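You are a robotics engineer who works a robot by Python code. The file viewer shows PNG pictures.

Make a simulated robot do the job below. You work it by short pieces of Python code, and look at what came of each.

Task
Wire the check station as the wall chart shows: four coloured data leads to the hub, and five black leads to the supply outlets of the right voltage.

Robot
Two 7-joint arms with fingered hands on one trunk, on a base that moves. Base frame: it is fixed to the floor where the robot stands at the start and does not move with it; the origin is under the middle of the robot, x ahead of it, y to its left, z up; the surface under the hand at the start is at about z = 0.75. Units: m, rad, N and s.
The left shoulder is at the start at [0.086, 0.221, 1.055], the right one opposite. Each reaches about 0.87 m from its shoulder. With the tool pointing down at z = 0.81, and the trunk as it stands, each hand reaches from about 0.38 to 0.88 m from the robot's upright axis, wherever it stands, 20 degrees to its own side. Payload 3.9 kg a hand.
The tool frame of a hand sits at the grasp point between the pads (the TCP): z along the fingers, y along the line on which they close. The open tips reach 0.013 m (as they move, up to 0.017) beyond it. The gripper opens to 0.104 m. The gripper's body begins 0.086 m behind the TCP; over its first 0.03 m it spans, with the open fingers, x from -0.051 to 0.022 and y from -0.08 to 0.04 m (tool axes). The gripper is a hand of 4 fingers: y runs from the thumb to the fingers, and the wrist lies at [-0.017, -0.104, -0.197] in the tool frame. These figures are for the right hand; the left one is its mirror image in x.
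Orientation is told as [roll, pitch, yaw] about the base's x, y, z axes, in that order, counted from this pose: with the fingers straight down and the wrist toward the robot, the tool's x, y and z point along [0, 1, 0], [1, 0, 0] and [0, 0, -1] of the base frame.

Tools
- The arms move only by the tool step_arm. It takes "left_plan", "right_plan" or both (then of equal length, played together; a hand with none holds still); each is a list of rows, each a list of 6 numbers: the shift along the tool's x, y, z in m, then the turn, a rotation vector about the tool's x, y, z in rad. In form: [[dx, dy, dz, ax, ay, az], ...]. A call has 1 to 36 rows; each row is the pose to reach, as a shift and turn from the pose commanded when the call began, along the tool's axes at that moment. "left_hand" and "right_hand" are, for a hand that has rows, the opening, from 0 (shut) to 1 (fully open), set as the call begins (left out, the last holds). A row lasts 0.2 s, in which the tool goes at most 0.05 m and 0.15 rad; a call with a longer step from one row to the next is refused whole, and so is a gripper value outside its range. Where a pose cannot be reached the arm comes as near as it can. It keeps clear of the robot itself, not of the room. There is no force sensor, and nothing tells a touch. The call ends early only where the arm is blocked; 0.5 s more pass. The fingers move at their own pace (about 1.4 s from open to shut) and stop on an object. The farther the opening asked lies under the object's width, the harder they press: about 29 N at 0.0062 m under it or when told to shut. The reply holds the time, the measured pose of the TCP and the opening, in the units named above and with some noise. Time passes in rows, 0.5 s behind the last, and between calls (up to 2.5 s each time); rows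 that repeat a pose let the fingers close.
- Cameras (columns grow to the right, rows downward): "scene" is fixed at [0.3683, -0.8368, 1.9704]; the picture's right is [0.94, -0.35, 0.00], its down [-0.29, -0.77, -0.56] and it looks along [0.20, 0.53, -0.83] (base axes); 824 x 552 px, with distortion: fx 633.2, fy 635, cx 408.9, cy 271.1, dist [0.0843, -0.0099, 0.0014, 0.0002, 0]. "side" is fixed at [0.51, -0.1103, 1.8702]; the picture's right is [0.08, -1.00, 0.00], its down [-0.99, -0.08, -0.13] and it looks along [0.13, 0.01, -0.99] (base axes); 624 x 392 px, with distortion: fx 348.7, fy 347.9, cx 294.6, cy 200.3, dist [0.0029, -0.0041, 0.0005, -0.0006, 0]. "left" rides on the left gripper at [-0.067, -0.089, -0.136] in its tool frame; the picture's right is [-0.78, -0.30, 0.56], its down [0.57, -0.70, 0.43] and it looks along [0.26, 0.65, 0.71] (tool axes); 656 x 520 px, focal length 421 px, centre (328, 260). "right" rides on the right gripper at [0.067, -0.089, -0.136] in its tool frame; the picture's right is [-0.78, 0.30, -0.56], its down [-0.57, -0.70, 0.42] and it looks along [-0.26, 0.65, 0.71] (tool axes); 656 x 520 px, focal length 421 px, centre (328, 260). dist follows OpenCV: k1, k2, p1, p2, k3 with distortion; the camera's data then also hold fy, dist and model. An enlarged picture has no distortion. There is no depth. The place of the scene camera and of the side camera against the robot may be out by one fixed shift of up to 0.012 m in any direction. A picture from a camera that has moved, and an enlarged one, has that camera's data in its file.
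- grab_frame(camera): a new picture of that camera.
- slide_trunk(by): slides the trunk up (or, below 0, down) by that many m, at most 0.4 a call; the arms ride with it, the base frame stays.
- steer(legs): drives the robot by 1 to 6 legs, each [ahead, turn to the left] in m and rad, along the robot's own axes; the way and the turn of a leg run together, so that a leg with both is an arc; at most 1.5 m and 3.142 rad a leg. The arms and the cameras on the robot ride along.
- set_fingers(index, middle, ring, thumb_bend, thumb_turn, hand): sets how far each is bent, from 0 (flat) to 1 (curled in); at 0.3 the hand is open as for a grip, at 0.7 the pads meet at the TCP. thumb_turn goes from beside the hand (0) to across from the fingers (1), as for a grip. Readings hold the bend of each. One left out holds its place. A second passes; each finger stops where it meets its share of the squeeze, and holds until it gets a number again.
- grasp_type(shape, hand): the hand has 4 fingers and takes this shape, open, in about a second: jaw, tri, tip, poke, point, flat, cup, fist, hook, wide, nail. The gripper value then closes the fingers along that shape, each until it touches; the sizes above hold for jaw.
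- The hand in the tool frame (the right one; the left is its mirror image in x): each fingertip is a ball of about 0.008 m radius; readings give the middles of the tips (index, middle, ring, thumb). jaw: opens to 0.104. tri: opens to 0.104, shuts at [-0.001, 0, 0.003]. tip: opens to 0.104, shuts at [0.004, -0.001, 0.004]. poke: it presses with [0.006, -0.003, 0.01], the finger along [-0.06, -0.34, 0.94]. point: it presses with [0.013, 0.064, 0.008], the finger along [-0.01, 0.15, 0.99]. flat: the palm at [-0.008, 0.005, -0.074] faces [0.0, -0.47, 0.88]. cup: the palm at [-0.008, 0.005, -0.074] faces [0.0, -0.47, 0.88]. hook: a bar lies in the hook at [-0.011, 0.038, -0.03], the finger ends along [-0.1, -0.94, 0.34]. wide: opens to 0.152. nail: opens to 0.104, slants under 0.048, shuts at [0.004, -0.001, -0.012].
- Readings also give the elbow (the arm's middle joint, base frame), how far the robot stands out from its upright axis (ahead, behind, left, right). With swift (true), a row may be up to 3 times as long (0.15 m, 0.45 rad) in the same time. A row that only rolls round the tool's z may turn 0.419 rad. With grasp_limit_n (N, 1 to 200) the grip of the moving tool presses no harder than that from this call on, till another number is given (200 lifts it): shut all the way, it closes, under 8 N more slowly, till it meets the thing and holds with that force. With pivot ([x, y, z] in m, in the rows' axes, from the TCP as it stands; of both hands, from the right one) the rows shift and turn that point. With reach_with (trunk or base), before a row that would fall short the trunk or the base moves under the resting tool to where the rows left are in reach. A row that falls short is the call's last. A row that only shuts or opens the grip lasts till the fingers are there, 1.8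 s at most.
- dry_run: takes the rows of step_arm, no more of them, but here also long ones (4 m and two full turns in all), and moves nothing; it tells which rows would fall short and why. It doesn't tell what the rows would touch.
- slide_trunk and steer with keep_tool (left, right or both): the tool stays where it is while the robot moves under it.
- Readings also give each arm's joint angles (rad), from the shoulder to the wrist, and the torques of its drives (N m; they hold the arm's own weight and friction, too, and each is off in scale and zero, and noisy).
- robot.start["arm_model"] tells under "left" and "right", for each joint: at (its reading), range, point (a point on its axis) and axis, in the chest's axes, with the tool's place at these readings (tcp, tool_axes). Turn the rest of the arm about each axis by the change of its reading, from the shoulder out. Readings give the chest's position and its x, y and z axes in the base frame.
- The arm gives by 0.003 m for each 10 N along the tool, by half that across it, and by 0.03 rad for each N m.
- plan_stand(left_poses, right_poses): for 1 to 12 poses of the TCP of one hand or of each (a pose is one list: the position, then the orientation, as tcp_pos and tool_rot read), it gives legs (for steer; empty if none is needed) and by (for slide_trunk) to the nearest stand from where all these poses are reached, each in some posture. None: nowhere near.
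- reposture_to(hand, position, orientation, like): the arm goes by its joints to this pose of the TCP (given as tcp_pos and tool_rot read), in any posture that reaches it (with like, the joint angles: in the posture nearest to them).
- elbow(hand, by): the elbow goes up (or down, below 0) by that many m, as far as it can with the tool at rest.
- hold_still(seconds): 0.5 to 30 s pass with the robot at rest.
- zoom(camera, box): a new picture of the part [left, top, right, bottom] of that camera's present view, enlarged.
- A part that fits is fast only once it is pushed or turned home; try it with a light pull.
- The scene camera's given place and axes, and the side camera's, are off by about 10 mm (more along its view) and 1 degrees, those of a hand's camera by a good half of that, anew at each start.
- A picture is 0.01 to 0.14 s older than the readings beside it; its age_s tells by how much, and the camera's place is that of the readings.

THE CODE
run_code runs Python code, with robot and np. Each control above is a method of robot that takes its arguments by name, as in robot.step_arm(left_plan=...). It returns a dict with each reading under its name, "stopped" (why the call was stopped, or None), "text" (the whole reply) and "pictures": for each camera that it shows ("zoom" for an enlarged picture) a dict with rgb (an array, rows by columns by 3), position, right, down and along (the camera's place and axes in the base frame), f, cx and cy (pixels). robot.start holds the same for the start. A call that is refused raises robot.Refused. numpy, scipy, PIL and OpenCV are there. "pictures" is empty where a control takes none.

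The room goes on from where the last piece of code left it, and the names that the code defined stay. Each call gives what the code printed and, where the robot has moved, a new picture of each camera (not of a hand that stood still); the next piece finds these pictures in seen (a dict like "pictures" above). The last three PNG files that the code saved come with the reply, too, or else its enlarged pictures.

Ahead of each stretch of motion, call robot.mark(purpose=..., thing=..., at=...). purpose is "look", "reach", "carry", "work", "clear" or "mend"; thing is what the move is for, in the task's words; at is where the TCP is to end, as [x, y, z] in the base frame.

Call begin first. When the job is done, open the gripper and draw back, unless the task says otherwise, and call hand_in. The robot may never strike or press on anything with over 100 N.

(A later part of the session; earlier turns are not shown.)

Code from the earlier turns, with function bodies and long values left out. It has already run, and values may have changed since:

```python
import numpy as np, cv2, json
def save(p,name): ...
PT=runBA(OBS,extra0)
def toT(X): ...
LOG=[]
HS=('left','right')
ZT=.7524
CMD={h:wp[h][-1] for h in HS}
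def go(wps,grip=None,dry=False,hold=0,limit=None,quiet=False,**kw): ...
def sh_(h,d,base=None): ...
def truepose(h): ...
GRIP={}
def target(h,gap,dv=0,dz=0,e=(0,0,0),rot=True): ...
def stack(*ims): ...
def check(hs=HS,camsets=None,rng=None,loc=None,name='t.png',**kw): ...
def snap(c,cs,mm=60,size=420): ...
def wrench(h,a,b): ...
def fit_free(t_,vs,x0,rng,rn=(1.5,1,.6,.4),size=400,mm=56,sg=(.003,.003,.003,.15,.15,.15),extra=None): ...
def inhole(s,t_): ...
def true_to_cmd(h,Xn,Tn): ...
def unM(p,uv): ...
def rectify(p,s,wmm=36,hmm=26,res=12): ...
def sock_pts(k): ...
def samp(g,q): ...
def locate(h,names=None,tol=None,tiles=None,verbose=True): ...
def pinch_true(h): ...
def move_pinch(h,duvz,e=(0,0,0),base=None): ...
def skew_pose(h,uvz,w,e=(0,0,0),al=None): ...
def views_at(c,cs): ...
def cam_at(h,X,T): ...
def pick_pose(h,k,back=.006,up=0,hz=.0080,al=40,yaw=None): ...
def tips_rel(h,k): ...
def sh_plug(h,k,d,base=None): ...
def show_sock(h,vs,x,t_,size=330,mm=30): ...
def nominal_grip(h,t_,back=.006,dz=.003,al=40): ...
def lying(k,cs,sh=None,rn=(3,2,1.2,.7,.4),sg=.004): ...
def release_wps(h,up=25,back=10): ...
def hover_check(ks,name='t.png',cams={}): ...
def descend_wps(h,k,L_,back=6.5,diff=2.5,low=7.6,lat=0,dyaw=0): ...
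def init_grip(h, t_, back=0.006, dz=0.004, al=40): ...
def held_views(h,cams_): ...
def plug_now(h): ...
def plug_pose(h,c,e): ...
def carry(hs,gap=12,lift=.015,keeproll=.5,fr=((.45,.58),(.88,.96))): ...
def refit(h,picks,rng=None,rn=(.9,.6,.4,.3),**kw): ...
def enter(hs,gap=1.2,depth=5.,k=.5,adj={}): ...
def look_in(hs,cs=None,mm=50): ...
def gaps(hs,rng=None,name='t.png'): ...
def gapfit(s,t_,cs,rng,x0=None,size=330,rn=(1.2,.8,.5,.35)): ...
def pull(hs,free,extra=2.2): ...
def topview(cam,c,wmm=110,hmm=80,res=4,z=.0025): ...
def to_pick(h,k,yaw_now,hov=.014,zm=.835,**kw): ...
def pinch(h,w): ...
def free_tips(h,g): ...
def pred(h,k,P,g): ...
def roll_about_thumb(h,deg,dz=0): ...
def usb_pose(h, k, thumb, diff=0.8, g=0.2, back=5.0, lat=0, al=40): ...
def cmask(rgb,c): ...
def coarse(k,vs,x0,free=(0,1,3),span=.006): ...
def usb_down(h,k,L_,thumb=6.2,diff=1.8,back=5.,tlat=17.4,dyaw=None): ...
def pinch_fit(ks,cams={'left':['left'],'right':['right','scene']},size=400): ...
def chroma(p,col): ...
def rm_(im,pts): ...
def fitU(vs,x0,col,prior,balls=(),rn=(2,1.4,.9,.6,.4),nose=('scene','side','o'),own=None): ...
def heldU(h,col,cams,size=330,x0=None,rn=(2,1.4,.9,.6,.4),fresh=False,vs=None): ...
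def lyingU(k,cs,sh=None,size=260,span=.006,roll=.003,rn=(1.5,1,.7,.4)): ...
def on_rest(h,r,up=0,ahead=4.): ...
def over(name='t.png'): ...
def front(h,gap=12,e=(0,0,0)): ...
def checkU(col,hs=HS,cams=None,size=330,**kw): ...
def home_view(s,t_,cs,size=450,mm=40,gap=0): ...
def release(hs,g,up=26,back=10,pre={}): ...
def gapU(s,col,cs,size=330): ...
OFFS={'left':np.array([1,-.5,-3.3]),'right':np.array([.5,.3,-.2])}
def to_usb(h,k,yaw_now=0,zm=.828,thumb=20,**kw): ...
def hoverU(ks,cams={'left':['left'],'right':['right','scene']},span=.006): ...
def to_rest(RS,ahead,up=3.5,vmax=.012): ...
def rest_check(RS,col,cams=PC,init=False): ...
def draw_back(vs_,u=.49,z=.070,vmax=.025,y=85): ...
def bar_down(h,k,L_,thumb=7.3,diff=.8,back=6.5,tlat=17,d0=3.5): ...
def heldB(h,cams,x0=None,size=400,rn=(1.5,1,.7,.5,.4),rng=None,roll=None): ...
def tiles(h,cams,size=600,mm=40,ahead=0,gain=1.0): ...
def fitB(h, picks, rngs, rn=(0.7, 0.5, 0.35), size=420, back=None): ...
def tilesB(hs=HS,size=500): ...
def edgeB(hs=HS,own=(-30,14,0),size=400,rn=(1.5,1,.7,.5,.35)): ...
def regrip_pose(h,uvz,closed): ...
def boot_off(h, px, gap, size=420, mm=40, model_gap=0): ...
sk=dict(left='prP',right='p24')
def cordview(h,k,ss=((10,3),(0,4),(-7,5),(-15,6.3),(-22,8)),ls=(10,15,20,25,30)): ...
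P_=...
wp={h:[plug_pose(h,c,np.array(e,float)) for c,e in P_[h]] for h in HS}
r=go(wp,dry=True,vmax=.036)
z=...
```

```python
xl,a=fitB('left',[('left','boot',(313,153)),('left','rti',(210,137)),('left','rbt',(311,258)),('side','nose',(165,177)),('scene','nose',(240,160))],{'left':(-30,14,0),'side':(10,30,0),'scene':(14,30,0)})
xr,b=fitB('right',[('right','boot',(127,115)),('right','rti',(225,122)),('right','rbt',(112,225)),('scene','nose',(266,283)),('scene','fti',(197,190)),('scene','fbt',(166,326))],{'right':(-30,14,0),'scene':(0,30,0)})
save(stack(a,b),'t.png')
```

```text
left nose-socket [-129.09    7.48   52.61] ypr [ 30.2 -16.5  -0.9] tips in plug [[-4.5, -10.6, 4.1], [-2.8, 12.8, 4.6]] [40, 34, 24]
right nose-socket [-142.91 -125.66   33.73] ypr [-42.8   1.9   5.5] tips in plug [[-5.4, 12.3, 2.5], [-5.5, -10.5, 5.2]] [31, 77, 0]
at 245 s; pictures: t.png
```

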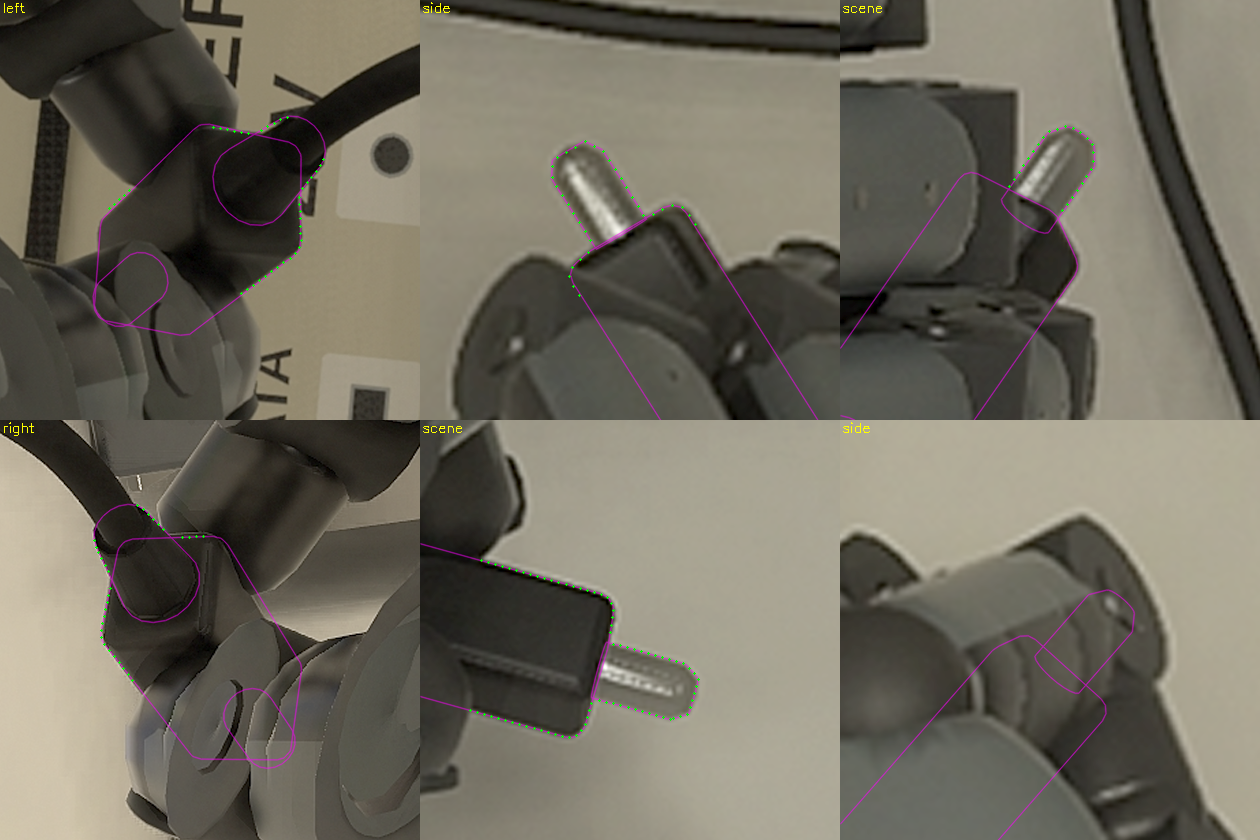

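```python
vL=toT(PT['prP'])[1]; vR=toT(PT['p24'])[1]
P_={'left':[([.722,vL-.001,ZT+.064],[8,-5,0]),([.752,vL,ZT+.047],[1,-1,0])],
    'right':[([.722,vR-.014,ZT+.068],[-10,0,2]),([.752,vR,ZT+.049],[-1,0,0])]}
wp={h:[plug_pose(h,c,np.array(e,float)) for c,e in P_[h]]+[front(h,10)] for h in HS}
r=go(wp,dry=True,vmax=.03)
if 'every row' in r['text']:
    robot.mark(purpose='carry',thing='black lead for the tag printer',at=wp['left'][-1][0].tolist())
    go(wp,vmax=.03); b0=LOG[-1]
    for h in HS: locate(h,verbose=False)
    save(stack(tiles('left',['left','scene','side','right'],size=400),tiles('right',['right','scene','side','left'],size=400)),'t.png')
```

```text
9 rows; every row is in reach
left 9 rows; cam-cmd [ 0.9  2.1 -3.7] tcp-cmd [ 1.   1.9 -4.8] deg [-0.12 -0.04 -0.05] w 0.0087 tips [-0.0078, 0.0109, 0.004] [-0.0001, -0.0112, 0.0014]
right 9 rows; cam-cmd [-0.2  1.7 -0.2] tcp-cmd [ 1.7  1.9 -0.4] deg [ 0.01 -0.64 -0.06] w 0.0101 tips [0.0079, 0.0108, 0.0035] [0.0019, -0.0113, 0.0016]
at 248 s; pictures: scene, right, left, side, t.png
```

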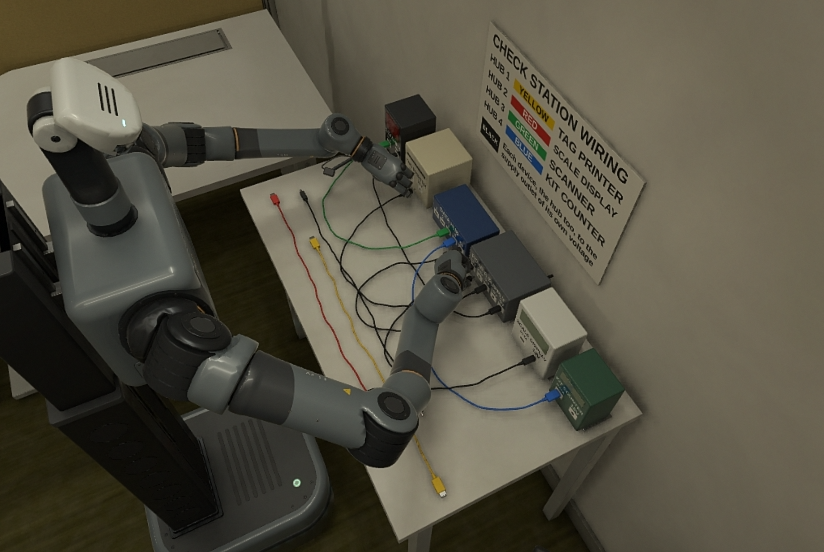

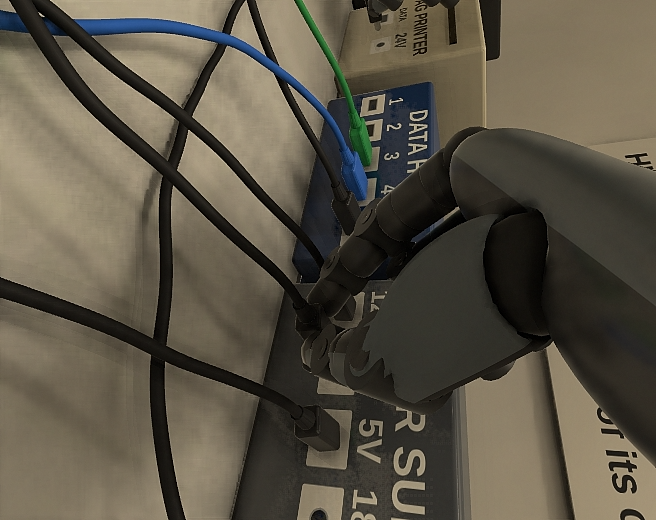

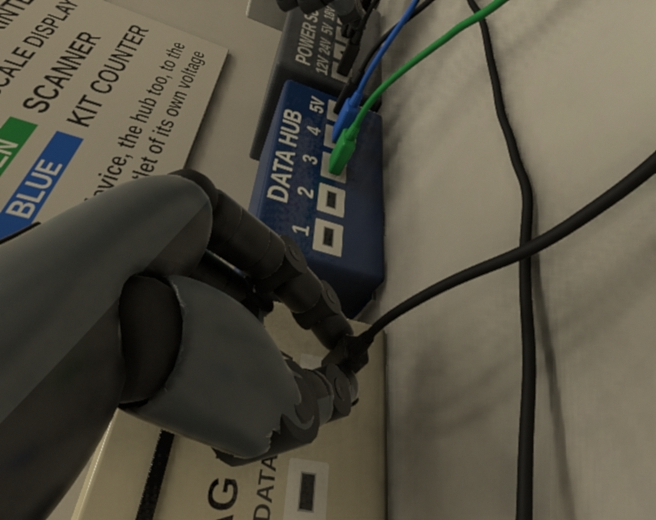

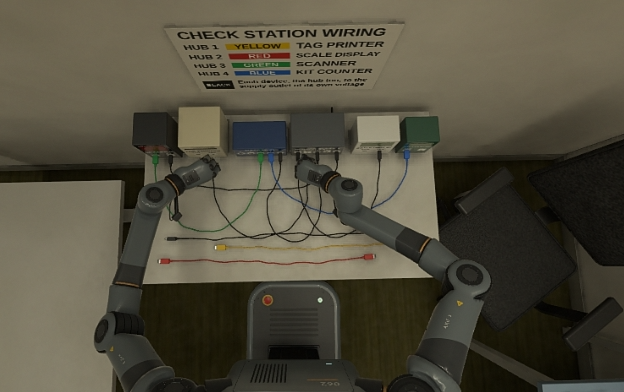

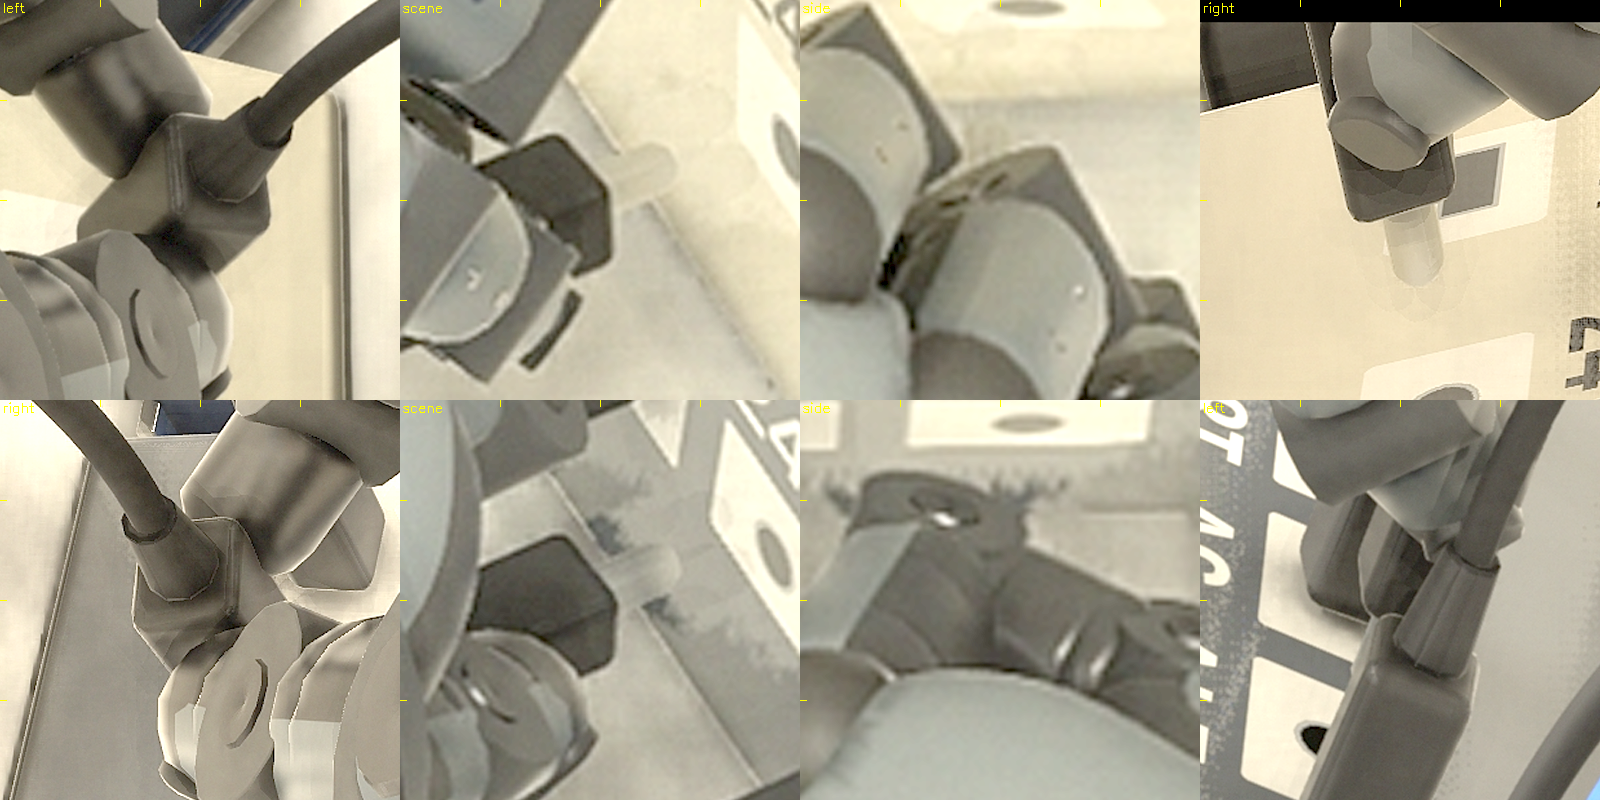

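```python
BC={'left':['left','scene','right'],'right':['right','scene']}
RG={'left':{'left':(-30,14,0),'scene':(6,30,0),'right':(6,30,0)},'right':{'right':(-30,14,0),'scene':(5,30,0)}}
def meas(hs=HS,rn=(1.2,.8,.5,.35),size=400):
    for h in HS: locate(h,verbose=False)
    ims=[]
    for h in hs:
        tiles(h,BC[h]); x,im=fitB(h,[],RG[h],rn=rn,size=size); ims.append(im); print('   F',np.round(wrench(h,b0,LOG[-1])[0],1),'true-cmd',np.round(toT(truepose(h)[0]-CMD[h][0])*1000,1))
    save(stack(*ims),'t.png')
meas()
```

```text
left nose-socket [-11.52   3.74  -0.1 ] ypr [ 2.9  0.2 -7.1] tips in plug [[-3.1, -11.0, 2.9], [-2.8, 12.4, 5.4]] [34, 46, 52]
   F [0. 0. 0.] true-cmd [ 0.3  2.2 -3.9]
right nose-socket [-9.63  3.76  0.23] ypr [ 1.  -0.3 -6.4] tips in plug [[-4.6, 11.9, 3.1], [-5.2, -11.1, 3.3]] [31, 53]
   F [0. 0. 0.] true-cmd [ 1.3  3.5 -0.8]
at 248 s; pictures: t.png
```

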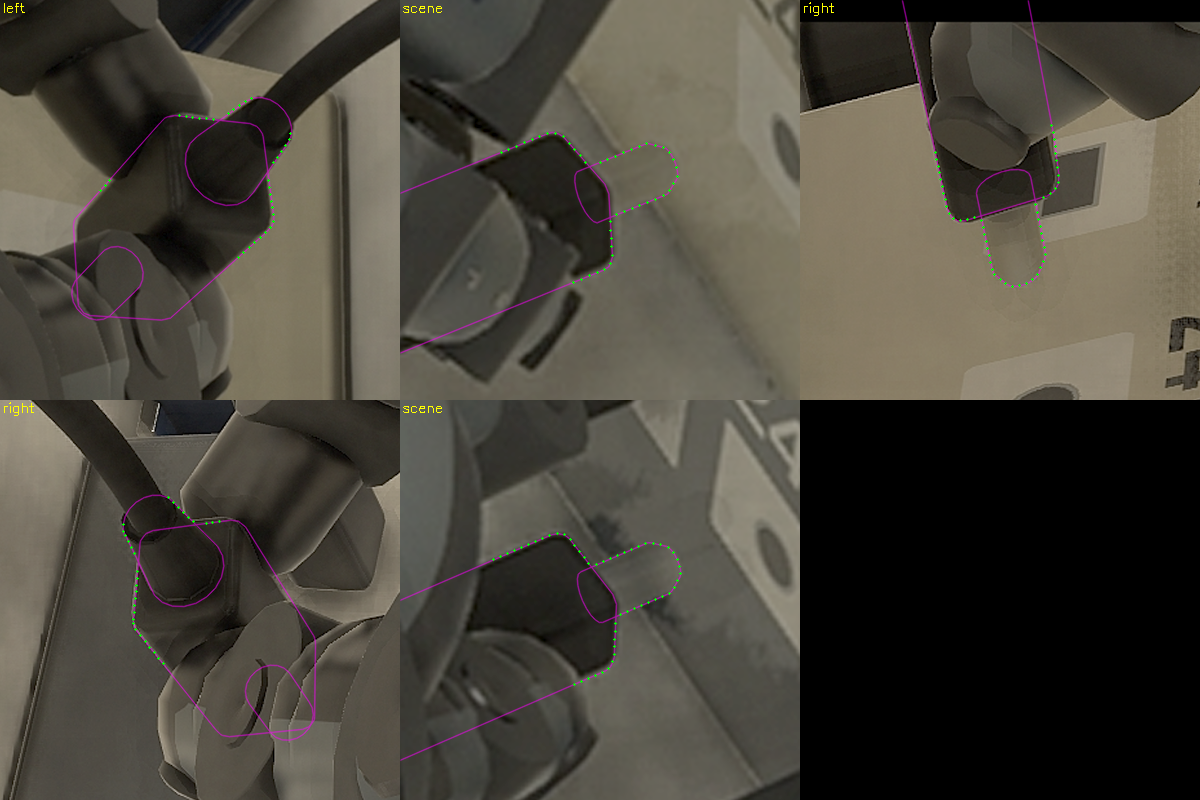

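```python
wp={}
for h in HS:
    e=plug_now(h)[1]; wp[h]=[target(h,2.5,e=(e[0]*.3,e[1]*.3,e[2]))]
robot.mark(purpose='carry',thing='black lead for the tag printer',at=wp['left'][-1][0].tolist())
go(wp,vmax=.005,ease=False); b0=LOG[-1]
meas()
```

```text
left 2 rows; cam-cmd [-0.5  1.3 -4.2] tcp-cmd [ 0.4  0.9 -6.7] deg [-0.1   0.17  0.18] w 0.0087 tips [-0.0079, 0.0095, 0.0039] [-0.0001, -0.0112, 0.0014]
right 2 rows; cam-cmd [0.1 1.4 0.2] tcp-cmd [ 0.2  0.2 -0.9] deg [-0.24 -0.14  0.11] w 0.0096 tips [0.0079, 0.0108, 0.0035] [0.0014, -0.0106, 0.0031]
left nose-socket [-2.87 -1.3  -1.  ] ypr [-2.4 -0.2 -7.5] tips in plug [[-3.6, -11.3, 2.8], [-4.2, 10.8, 5.7]] [32, 47, 56]
   F [0. 0. 0.] true-cmd [-0.7  0.9 -4.6]
right nose-socket [-3.45 -1.47 -0.84] ypr [ 0.7  0.7 -6.4] tips in plug [[-4.6, 12.2, 3.2], [-3.8, -10.1, 2.8]] [32, 52]
   F [0. 0. 0.] true-cmd [ 0.4  2.2 -1.2]
at 248 s; pictures: scene, right, left, side, t.png
```

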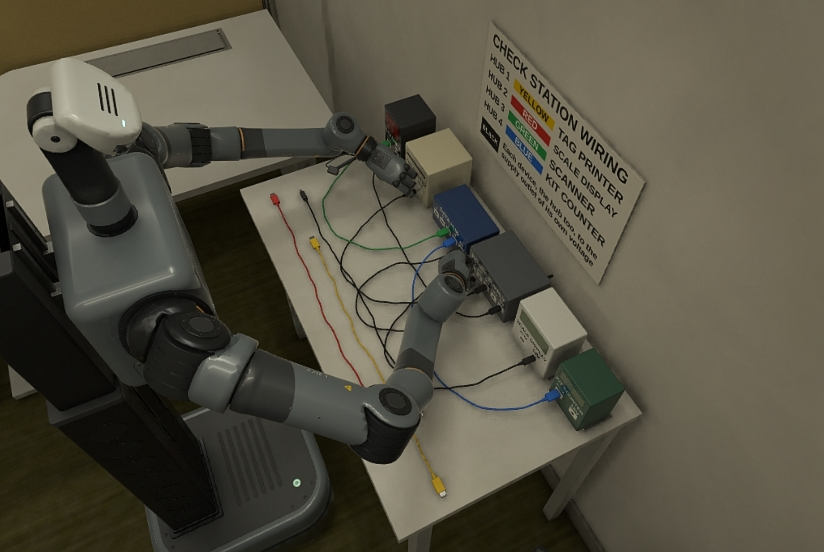

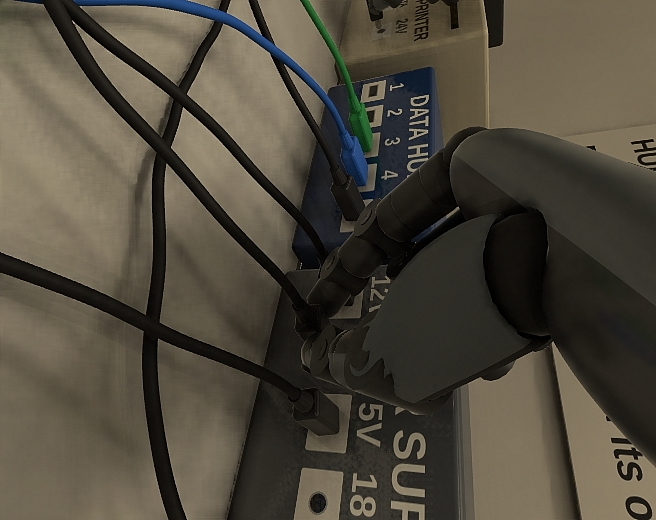

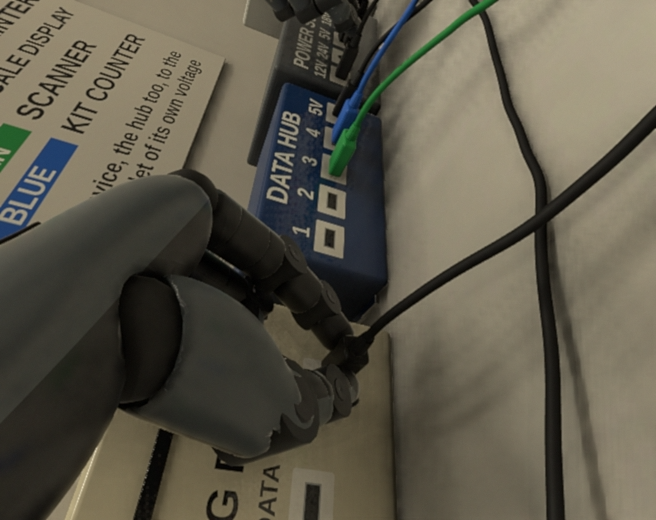

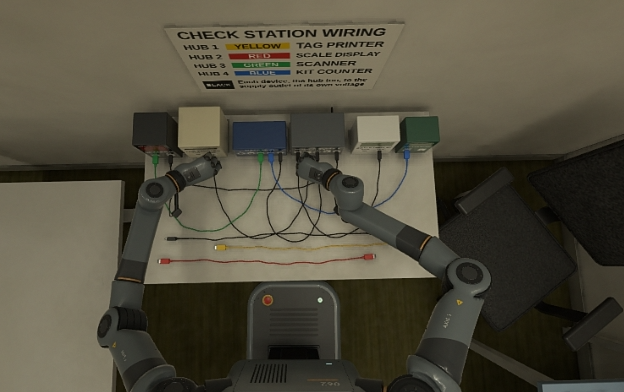

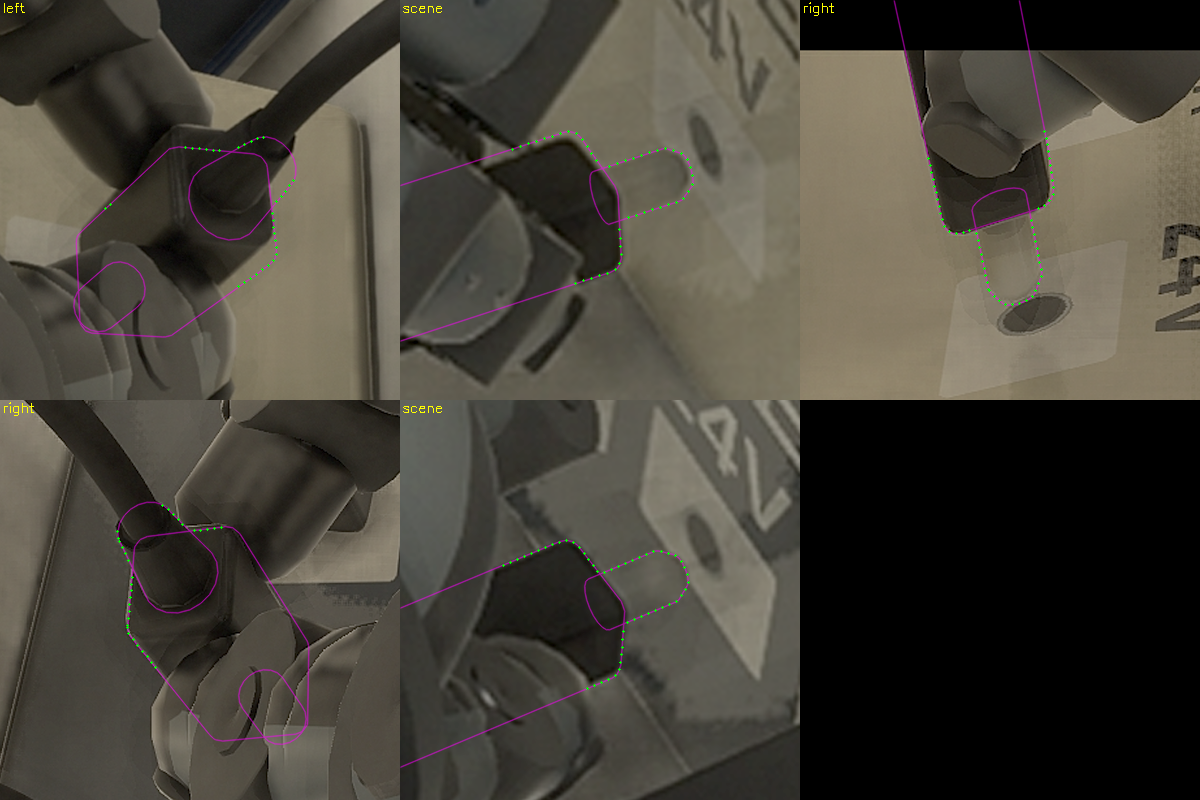

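```python
locate('left'); locate('right')
t=tiles('left',BC['left'],size=400); save(t,'a.png')
x,im=fitB('left',[],RG['left'],rn=(2.5,1.8,1.2,.8,.5,.35),size=400); save(im,'t.png')
```

```text
left located prD:20/0.01 h1:80/0.05 h2:80/0.05 h3:37/0.07 h4:28/0.05 hP:24/0.03 p12:28/0.05 p24:34/0.04 p5:25/0.03 shift [-0.11 -0.22 -0.49] mrad [ 1.2 -0.3  0. ]
right located prP:18/0.09 h1:80/0.04 h2:44/0.05 h3:32/0.03 h4:26/0.02 hP:18/0.08 p12:17/0.11 p5:40/0.03 p18:55/0.05 shift [ 0.37  0.85 -1.29] mrad [-0.5 -0.2  0.6]
left nose-socket [-3.35 -1.2  -0.98] ypr [ 1.1  0.3 -7.6] tips in plug [[-3.7, -9.7, 2.7], [-3.0, 12.3, 5.7]] [33, 47, 54]
at 248 s; pictures: a.png, t.png
```

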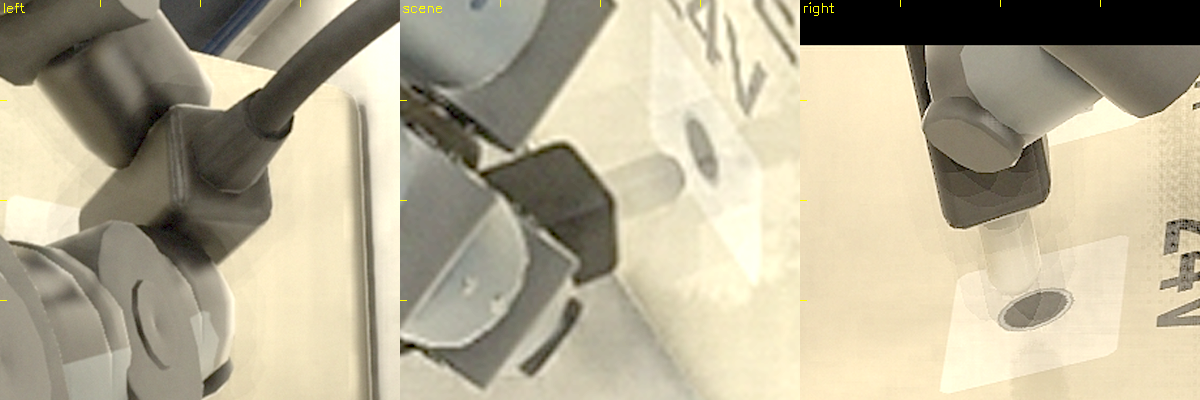

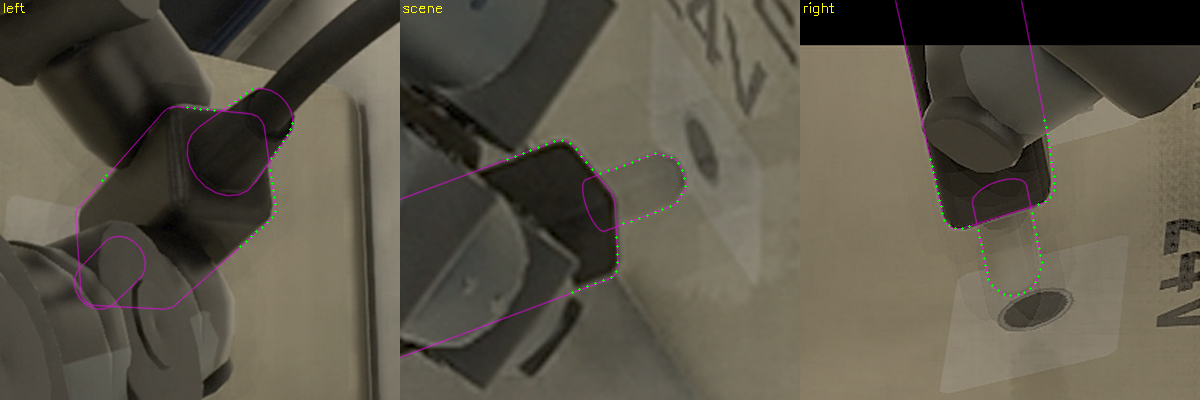

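```python
wp=enter(HS,gap=1.3,depth=5.2,adj={'left':(-.2,-.2),'right':(-.2,-.1)})
robot.mark(purpose='work',thing='black lead for the tag printer',at=wp['left'][-1][0].tolist())
go(wp,vmax=.0025,ease=False)
meas(rn=(2,1.4,1,.7,.5,.35))
```

```text
left 4 rows; cam-cmd [-2.1  2.7 -2.5] tcp-cmd [-1.2  0.7 -3.5] deg [-0.09  0.38  0.21] w 0.0077 tips [-0.0079, 0.0095, 0.0039] [0.0006, -0.0105, 0.0019]
right 4 rows; cam-cmd [-2.3  0.8  0.4] tcp-cmd [-1.9  1.1  0.8] deg [-0.02 -0.31  0.01] w 0.0101 tips [0.0079, 0.0097, 0.0031] [0.0001, -0.0107, 0.002]
left nose-socket [ 2.03 -0.78  0.15] ypr [-2.7  4.7 -4.6] tips in plug [[-3.4, -9.6, 2.8], [-2.9, 12.1, 4.9]] [30, 30, 36]
   F [ 4.  -0.8  0.2] true-cmd [-2.4  1.7 -2.5]
right nose-socket [ 1.76 -1.01  1.19] ypr [ 0.2  2.5 -9.3] tips in plug [[-4.9, 11.7, 3.3], [-3.5, -10.1, 3.3]] [30, 35]
   F [ 3.2  0.5 -0.4] true-cmd [-1.5  2.1  0.5]
at 250 s; pictures: scene, right, left, side, t.png
```

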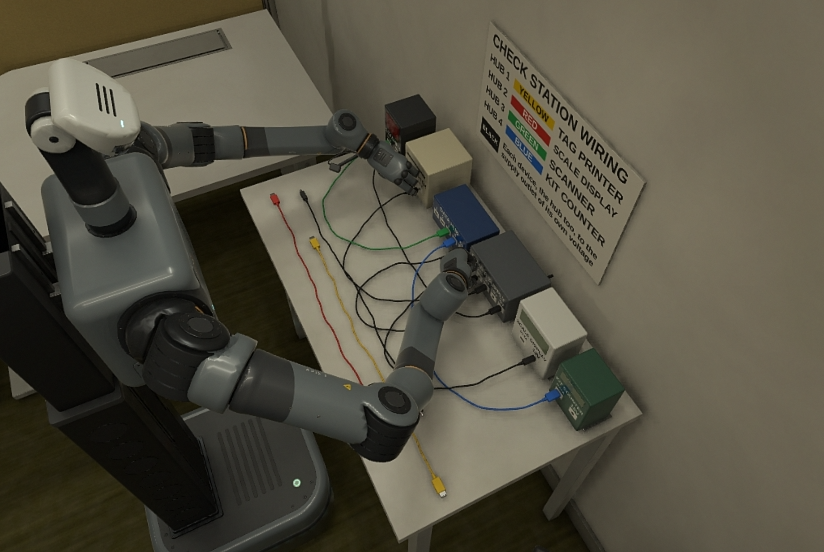

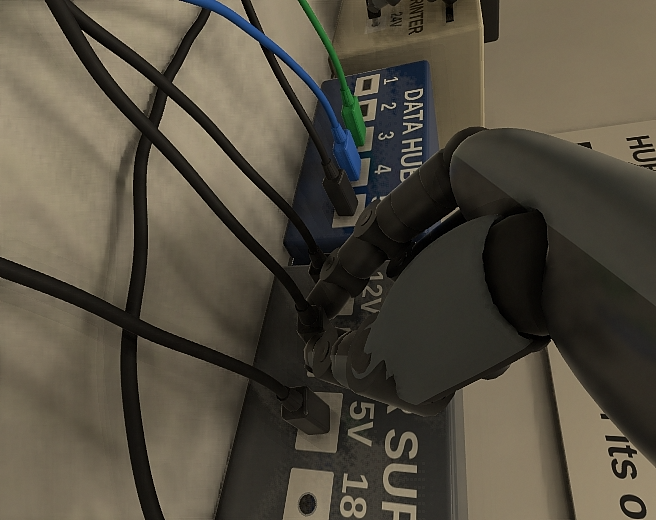

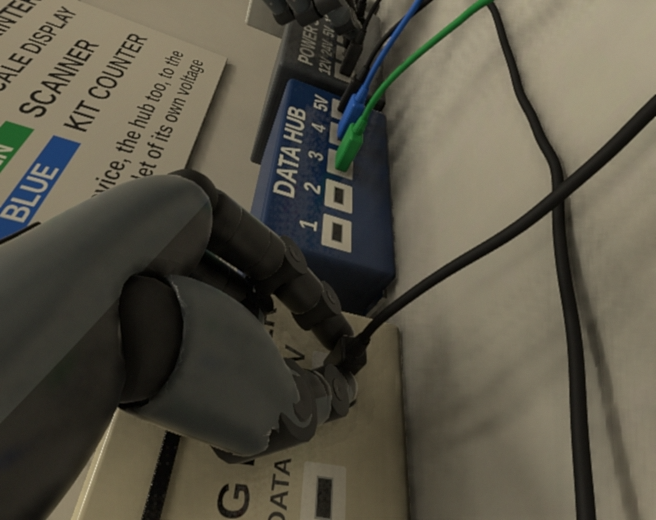

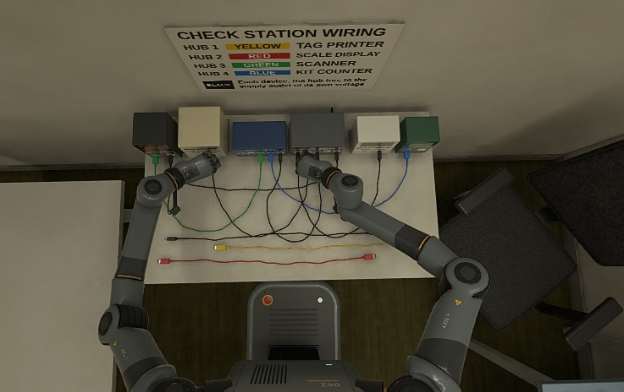

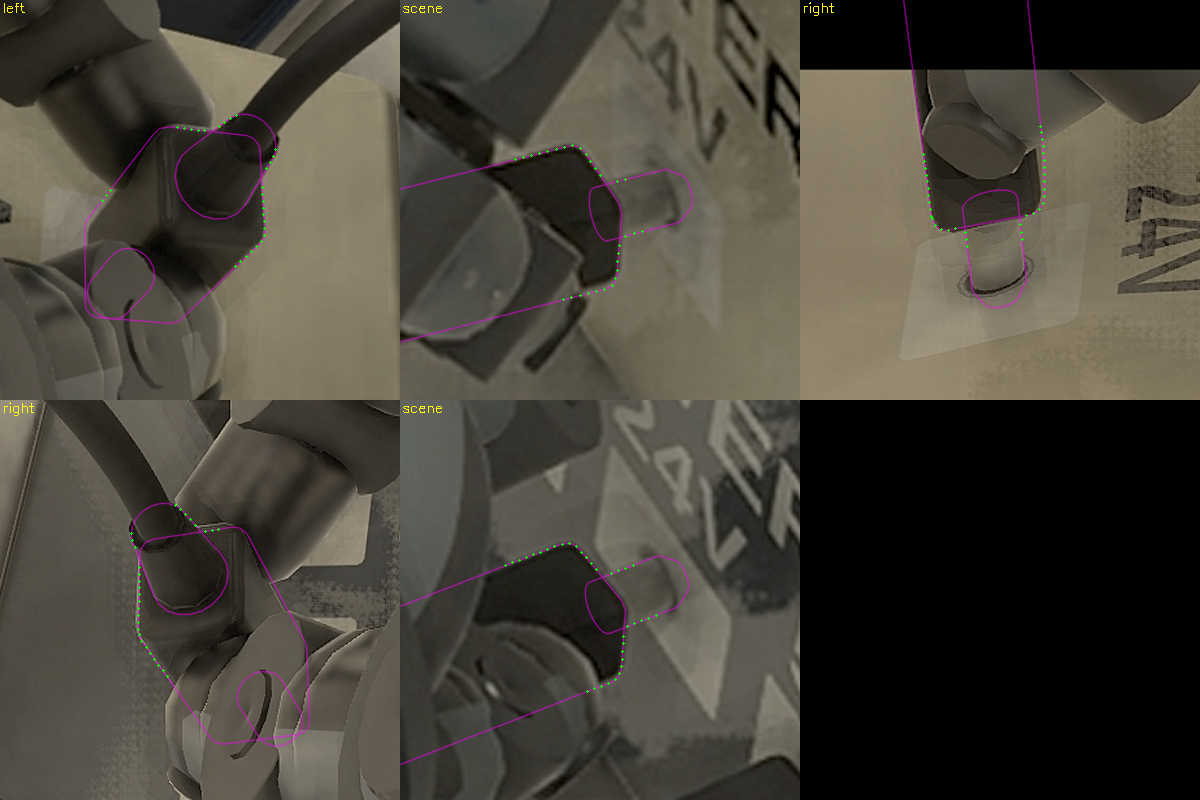

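```python
def status(h,cams=None,size=400):
    for g in HS: locate(g,verbose=False)
    for g in HS: print(g,'F',np.round(wrench(g,b0,LOG[-1])[0],1),'true-cmd',np.round(toT(truepose(g)[0]-CMD[g][0])*1000,1))
    return home_view(sk[h],GRIP[h][2],cams or BC[h],size=size)
w0=sh_('left',[2,-.9,-1.0]); w=sh_('left',[9.5,-1.0,-.6])
robot.mark(purpose='work',thing='black lead to the tag printer',at=w[0].tolist())
go({'left':[w0,w]},vmax=.0028,ease=False)
save(status('left'),'t.png')
```

```text
left 4 rows; cam-cmd [-6.3  1.3 -3.5] tcp-cmd [-6.3  0.7 -3.2] deg [-0.21  0.04  0.22] w 0.0072 tips [-0.0078, 0.009, 0.0041] [0.0008, -0.0112, 0.0017]
left F [16.2 -5.8 -1.8] true-cmd [-6.4  1.4 -2.8]
right F [-0.7  0.2  1.9] true-cmd [-1.3  2.3  1.3]
at 251 s; pictures: scene, left, side, t.png
```

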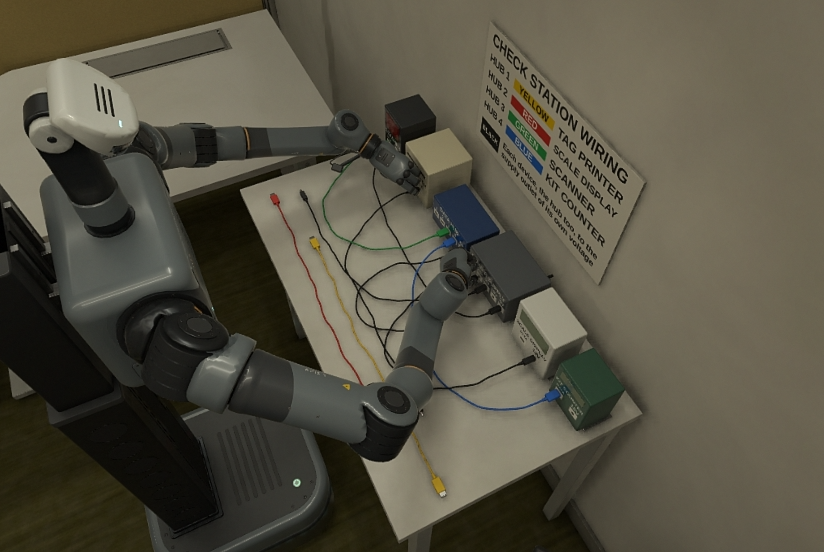

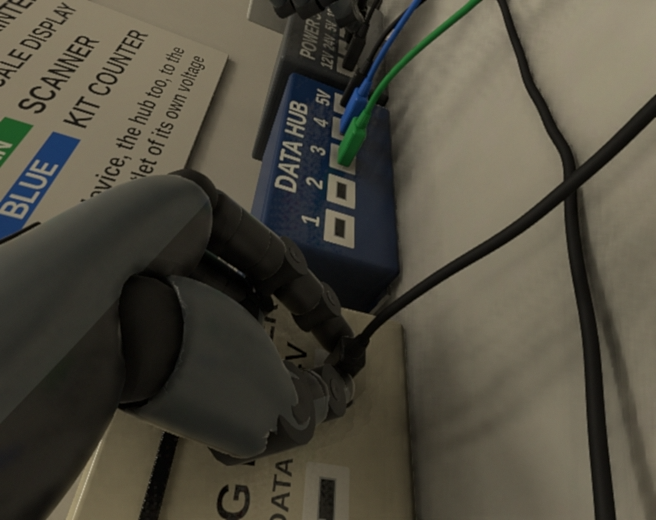

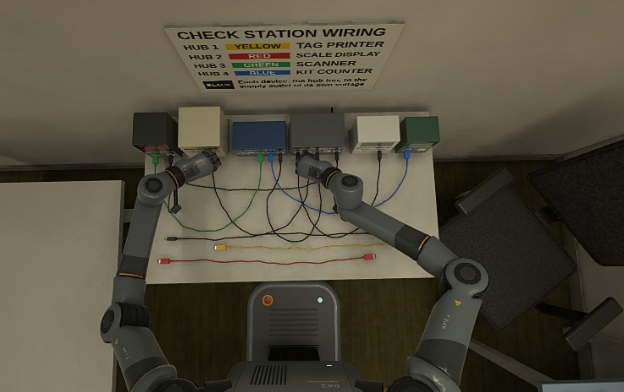

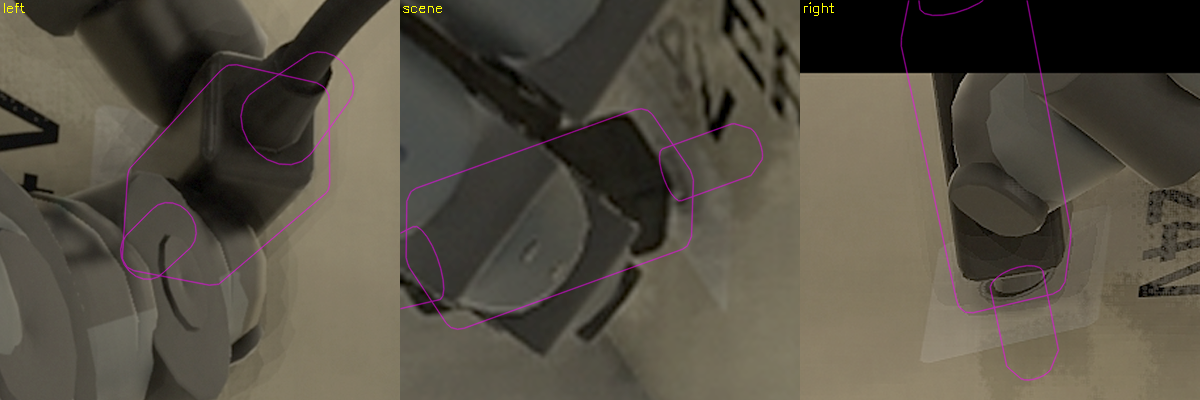

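```python
w=sh_('left',[1.3,0,-2.0])
robot.mark(purpose='work',thing='black lead to the tag printer',at=w[0].tolist())
go({'left':[w]},vmax=.001,ease=False)
save(status('left'),'t.png')
```

```text
left 3 rows; cam-cmd [-8.3  0.3  0.1] tcp-cmd [-6.4 -0.1 -1.7] deg [-0.3  -0.44  0.19] w 0.0075 tips [-0.0078, 0.009, 0.0041] [0.0021, -0.0117, 0.0018]
left F [17.1 -5.4 -3. ] true-cmd [-7.   1.3 -1. ]
right F [0.2 0.8 0. ] true-cmd [-1.1  2.7  1.8]
at 252 s; pictures: scene, side, t.png
```

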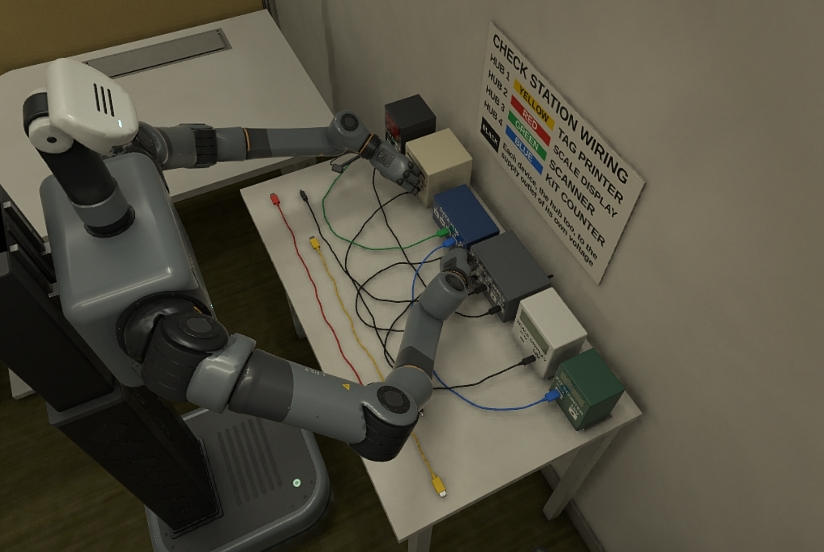

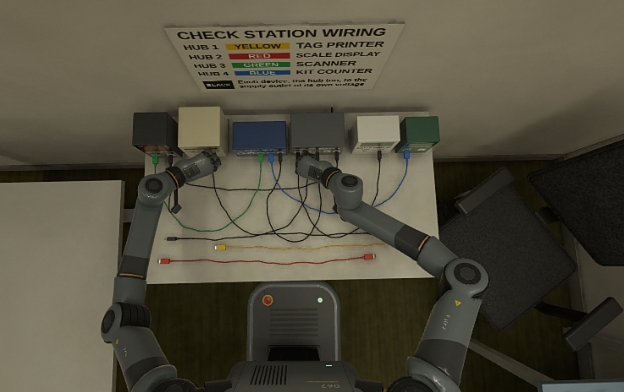

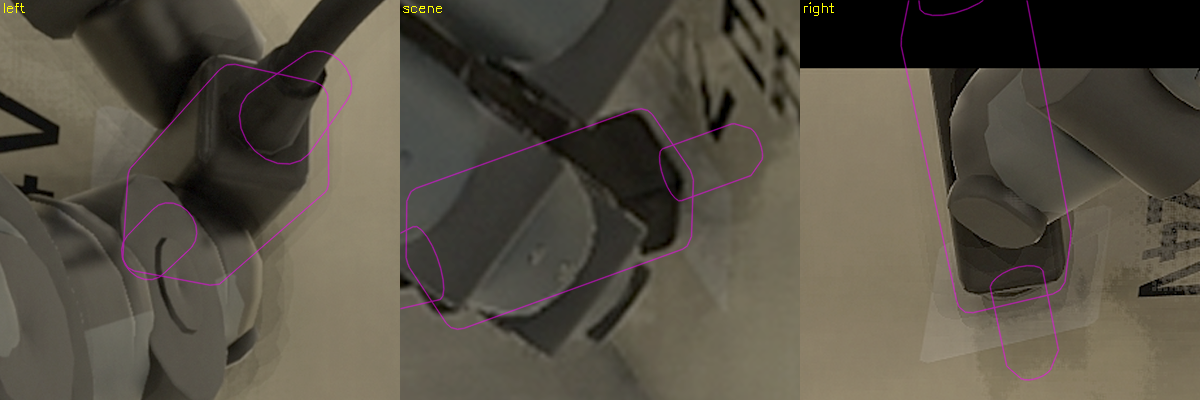

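```python
w=sh_('left',[.3,0,-2.5])
robot.mark(purpose='work',thing='black lead to the tag printer',at=w[0].tolist())
go({'left':[w]},vmax=.0012,ease=False)
save(status('left'),'t.png')
```

```text
left 3 rows; cam-cmd [-7.8  0.6 -0.8] tcp-cmd [-6.   1.1 -0.7] deg [-0.22 -0.77  0.1 ] w 0.0075 tips [-0.0078, 0.009, 0.0041] [0.0026, -0.0107, 0.0025]
left F [18.9 -4.6 -5.9] true-cmd [-6.8  1.6  0.2]
right F [-1.9 -1.   1. ] true-cmd [-1.6  2.3  2. ]
at 253 s; pictures: scene, side, t.png
```

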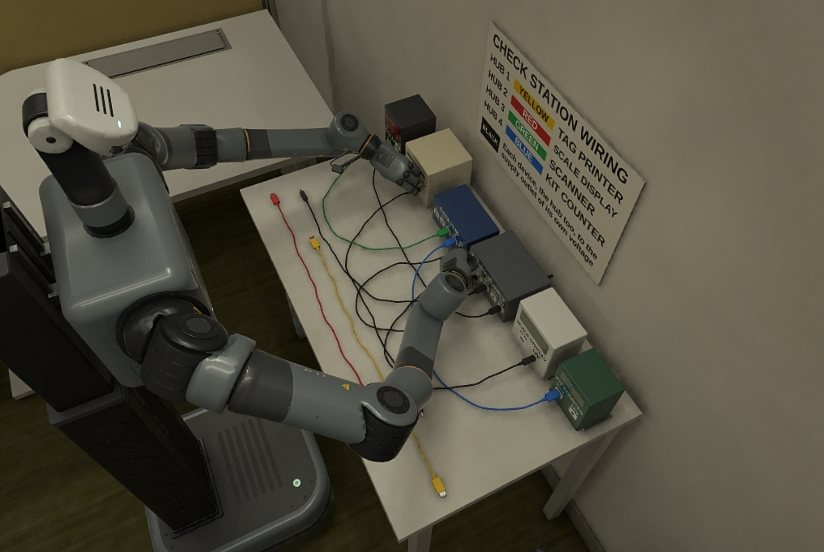

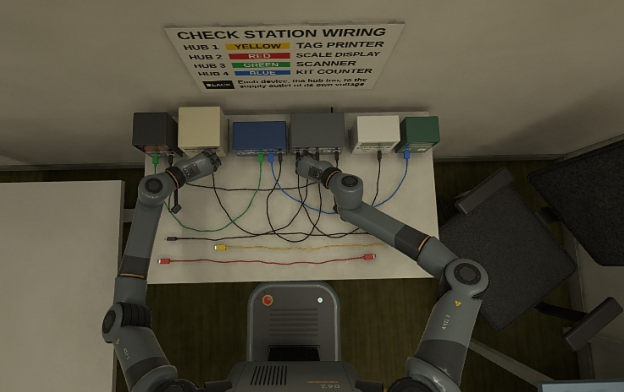

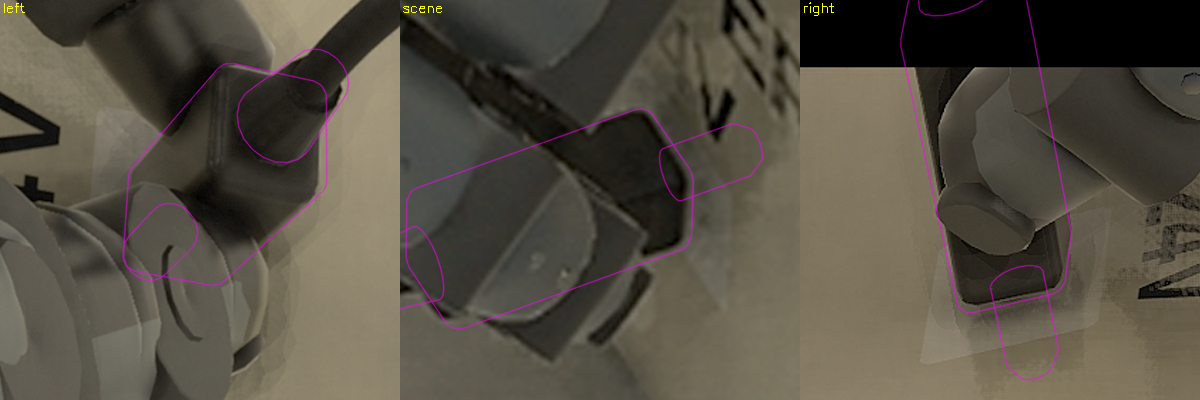

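```python
w1=sh_('left',[1.2,0,-.4]); w2=sh_('left',[-9.8,.3,3.2],w1)
robot.mark(purpose='work',thing='black lead to the tag printer',at=w2[0].tolist())
go({'left':[w1]},vmax=.002,ease=False)
a=status('left')
go({'left':[w2]},vmax=.004,ease=False)
b=status('left')
tiles('right',BC['right']); x,im=fitB('right',[],RG['right'],rn=(2,1.4,1,.7,.5,.35),size=400)
save(stack(a,b,im),'t.png')
```

```text
left 2 rows; cam-cmd [-7.8  1.5  0.2] tcp-cmd [-6.9  1.  -0.3] deg [-0.19 -1.01  0.1 ] w 0.0075 tips [-0.0078, 0.009, 0.0041] [0.0026, -0.0107, 0.0025]
left F [19.3 -4.6 -5.1] true-cmd [-7.8  1.5  0.5]
right F [-0.   0.3 -0.1] true-cmd [-1.9  2.3  2.2]
left 3 rows; cam-cmd [-0.4  1.6 -3.4] tcp-cmd [ 1.1  1.3 -3.8] deg [-0.27 -0.31  0.39] w 0.007 tips [-0.0078, 0.009, 0.0041] [0.0035, -0.0101, 0.0023]
left F [-2.3 -3.  -0.2] true-cmd [ 0.5  1.8 -3.2]
right F [ 5.5  1.5 -2. ] true-cmd [-0.8  1.9 -0.1]
right nose-socket [ 2.67 -0.97  1.02] ypr [  2.2   2.6 -12.5] tips in plug [[-4.6, 12.3, 3.3], [-3.4, -10.4, 2.3]] [30, 31]
at 255 s; pictures: scene, side, t.png
```

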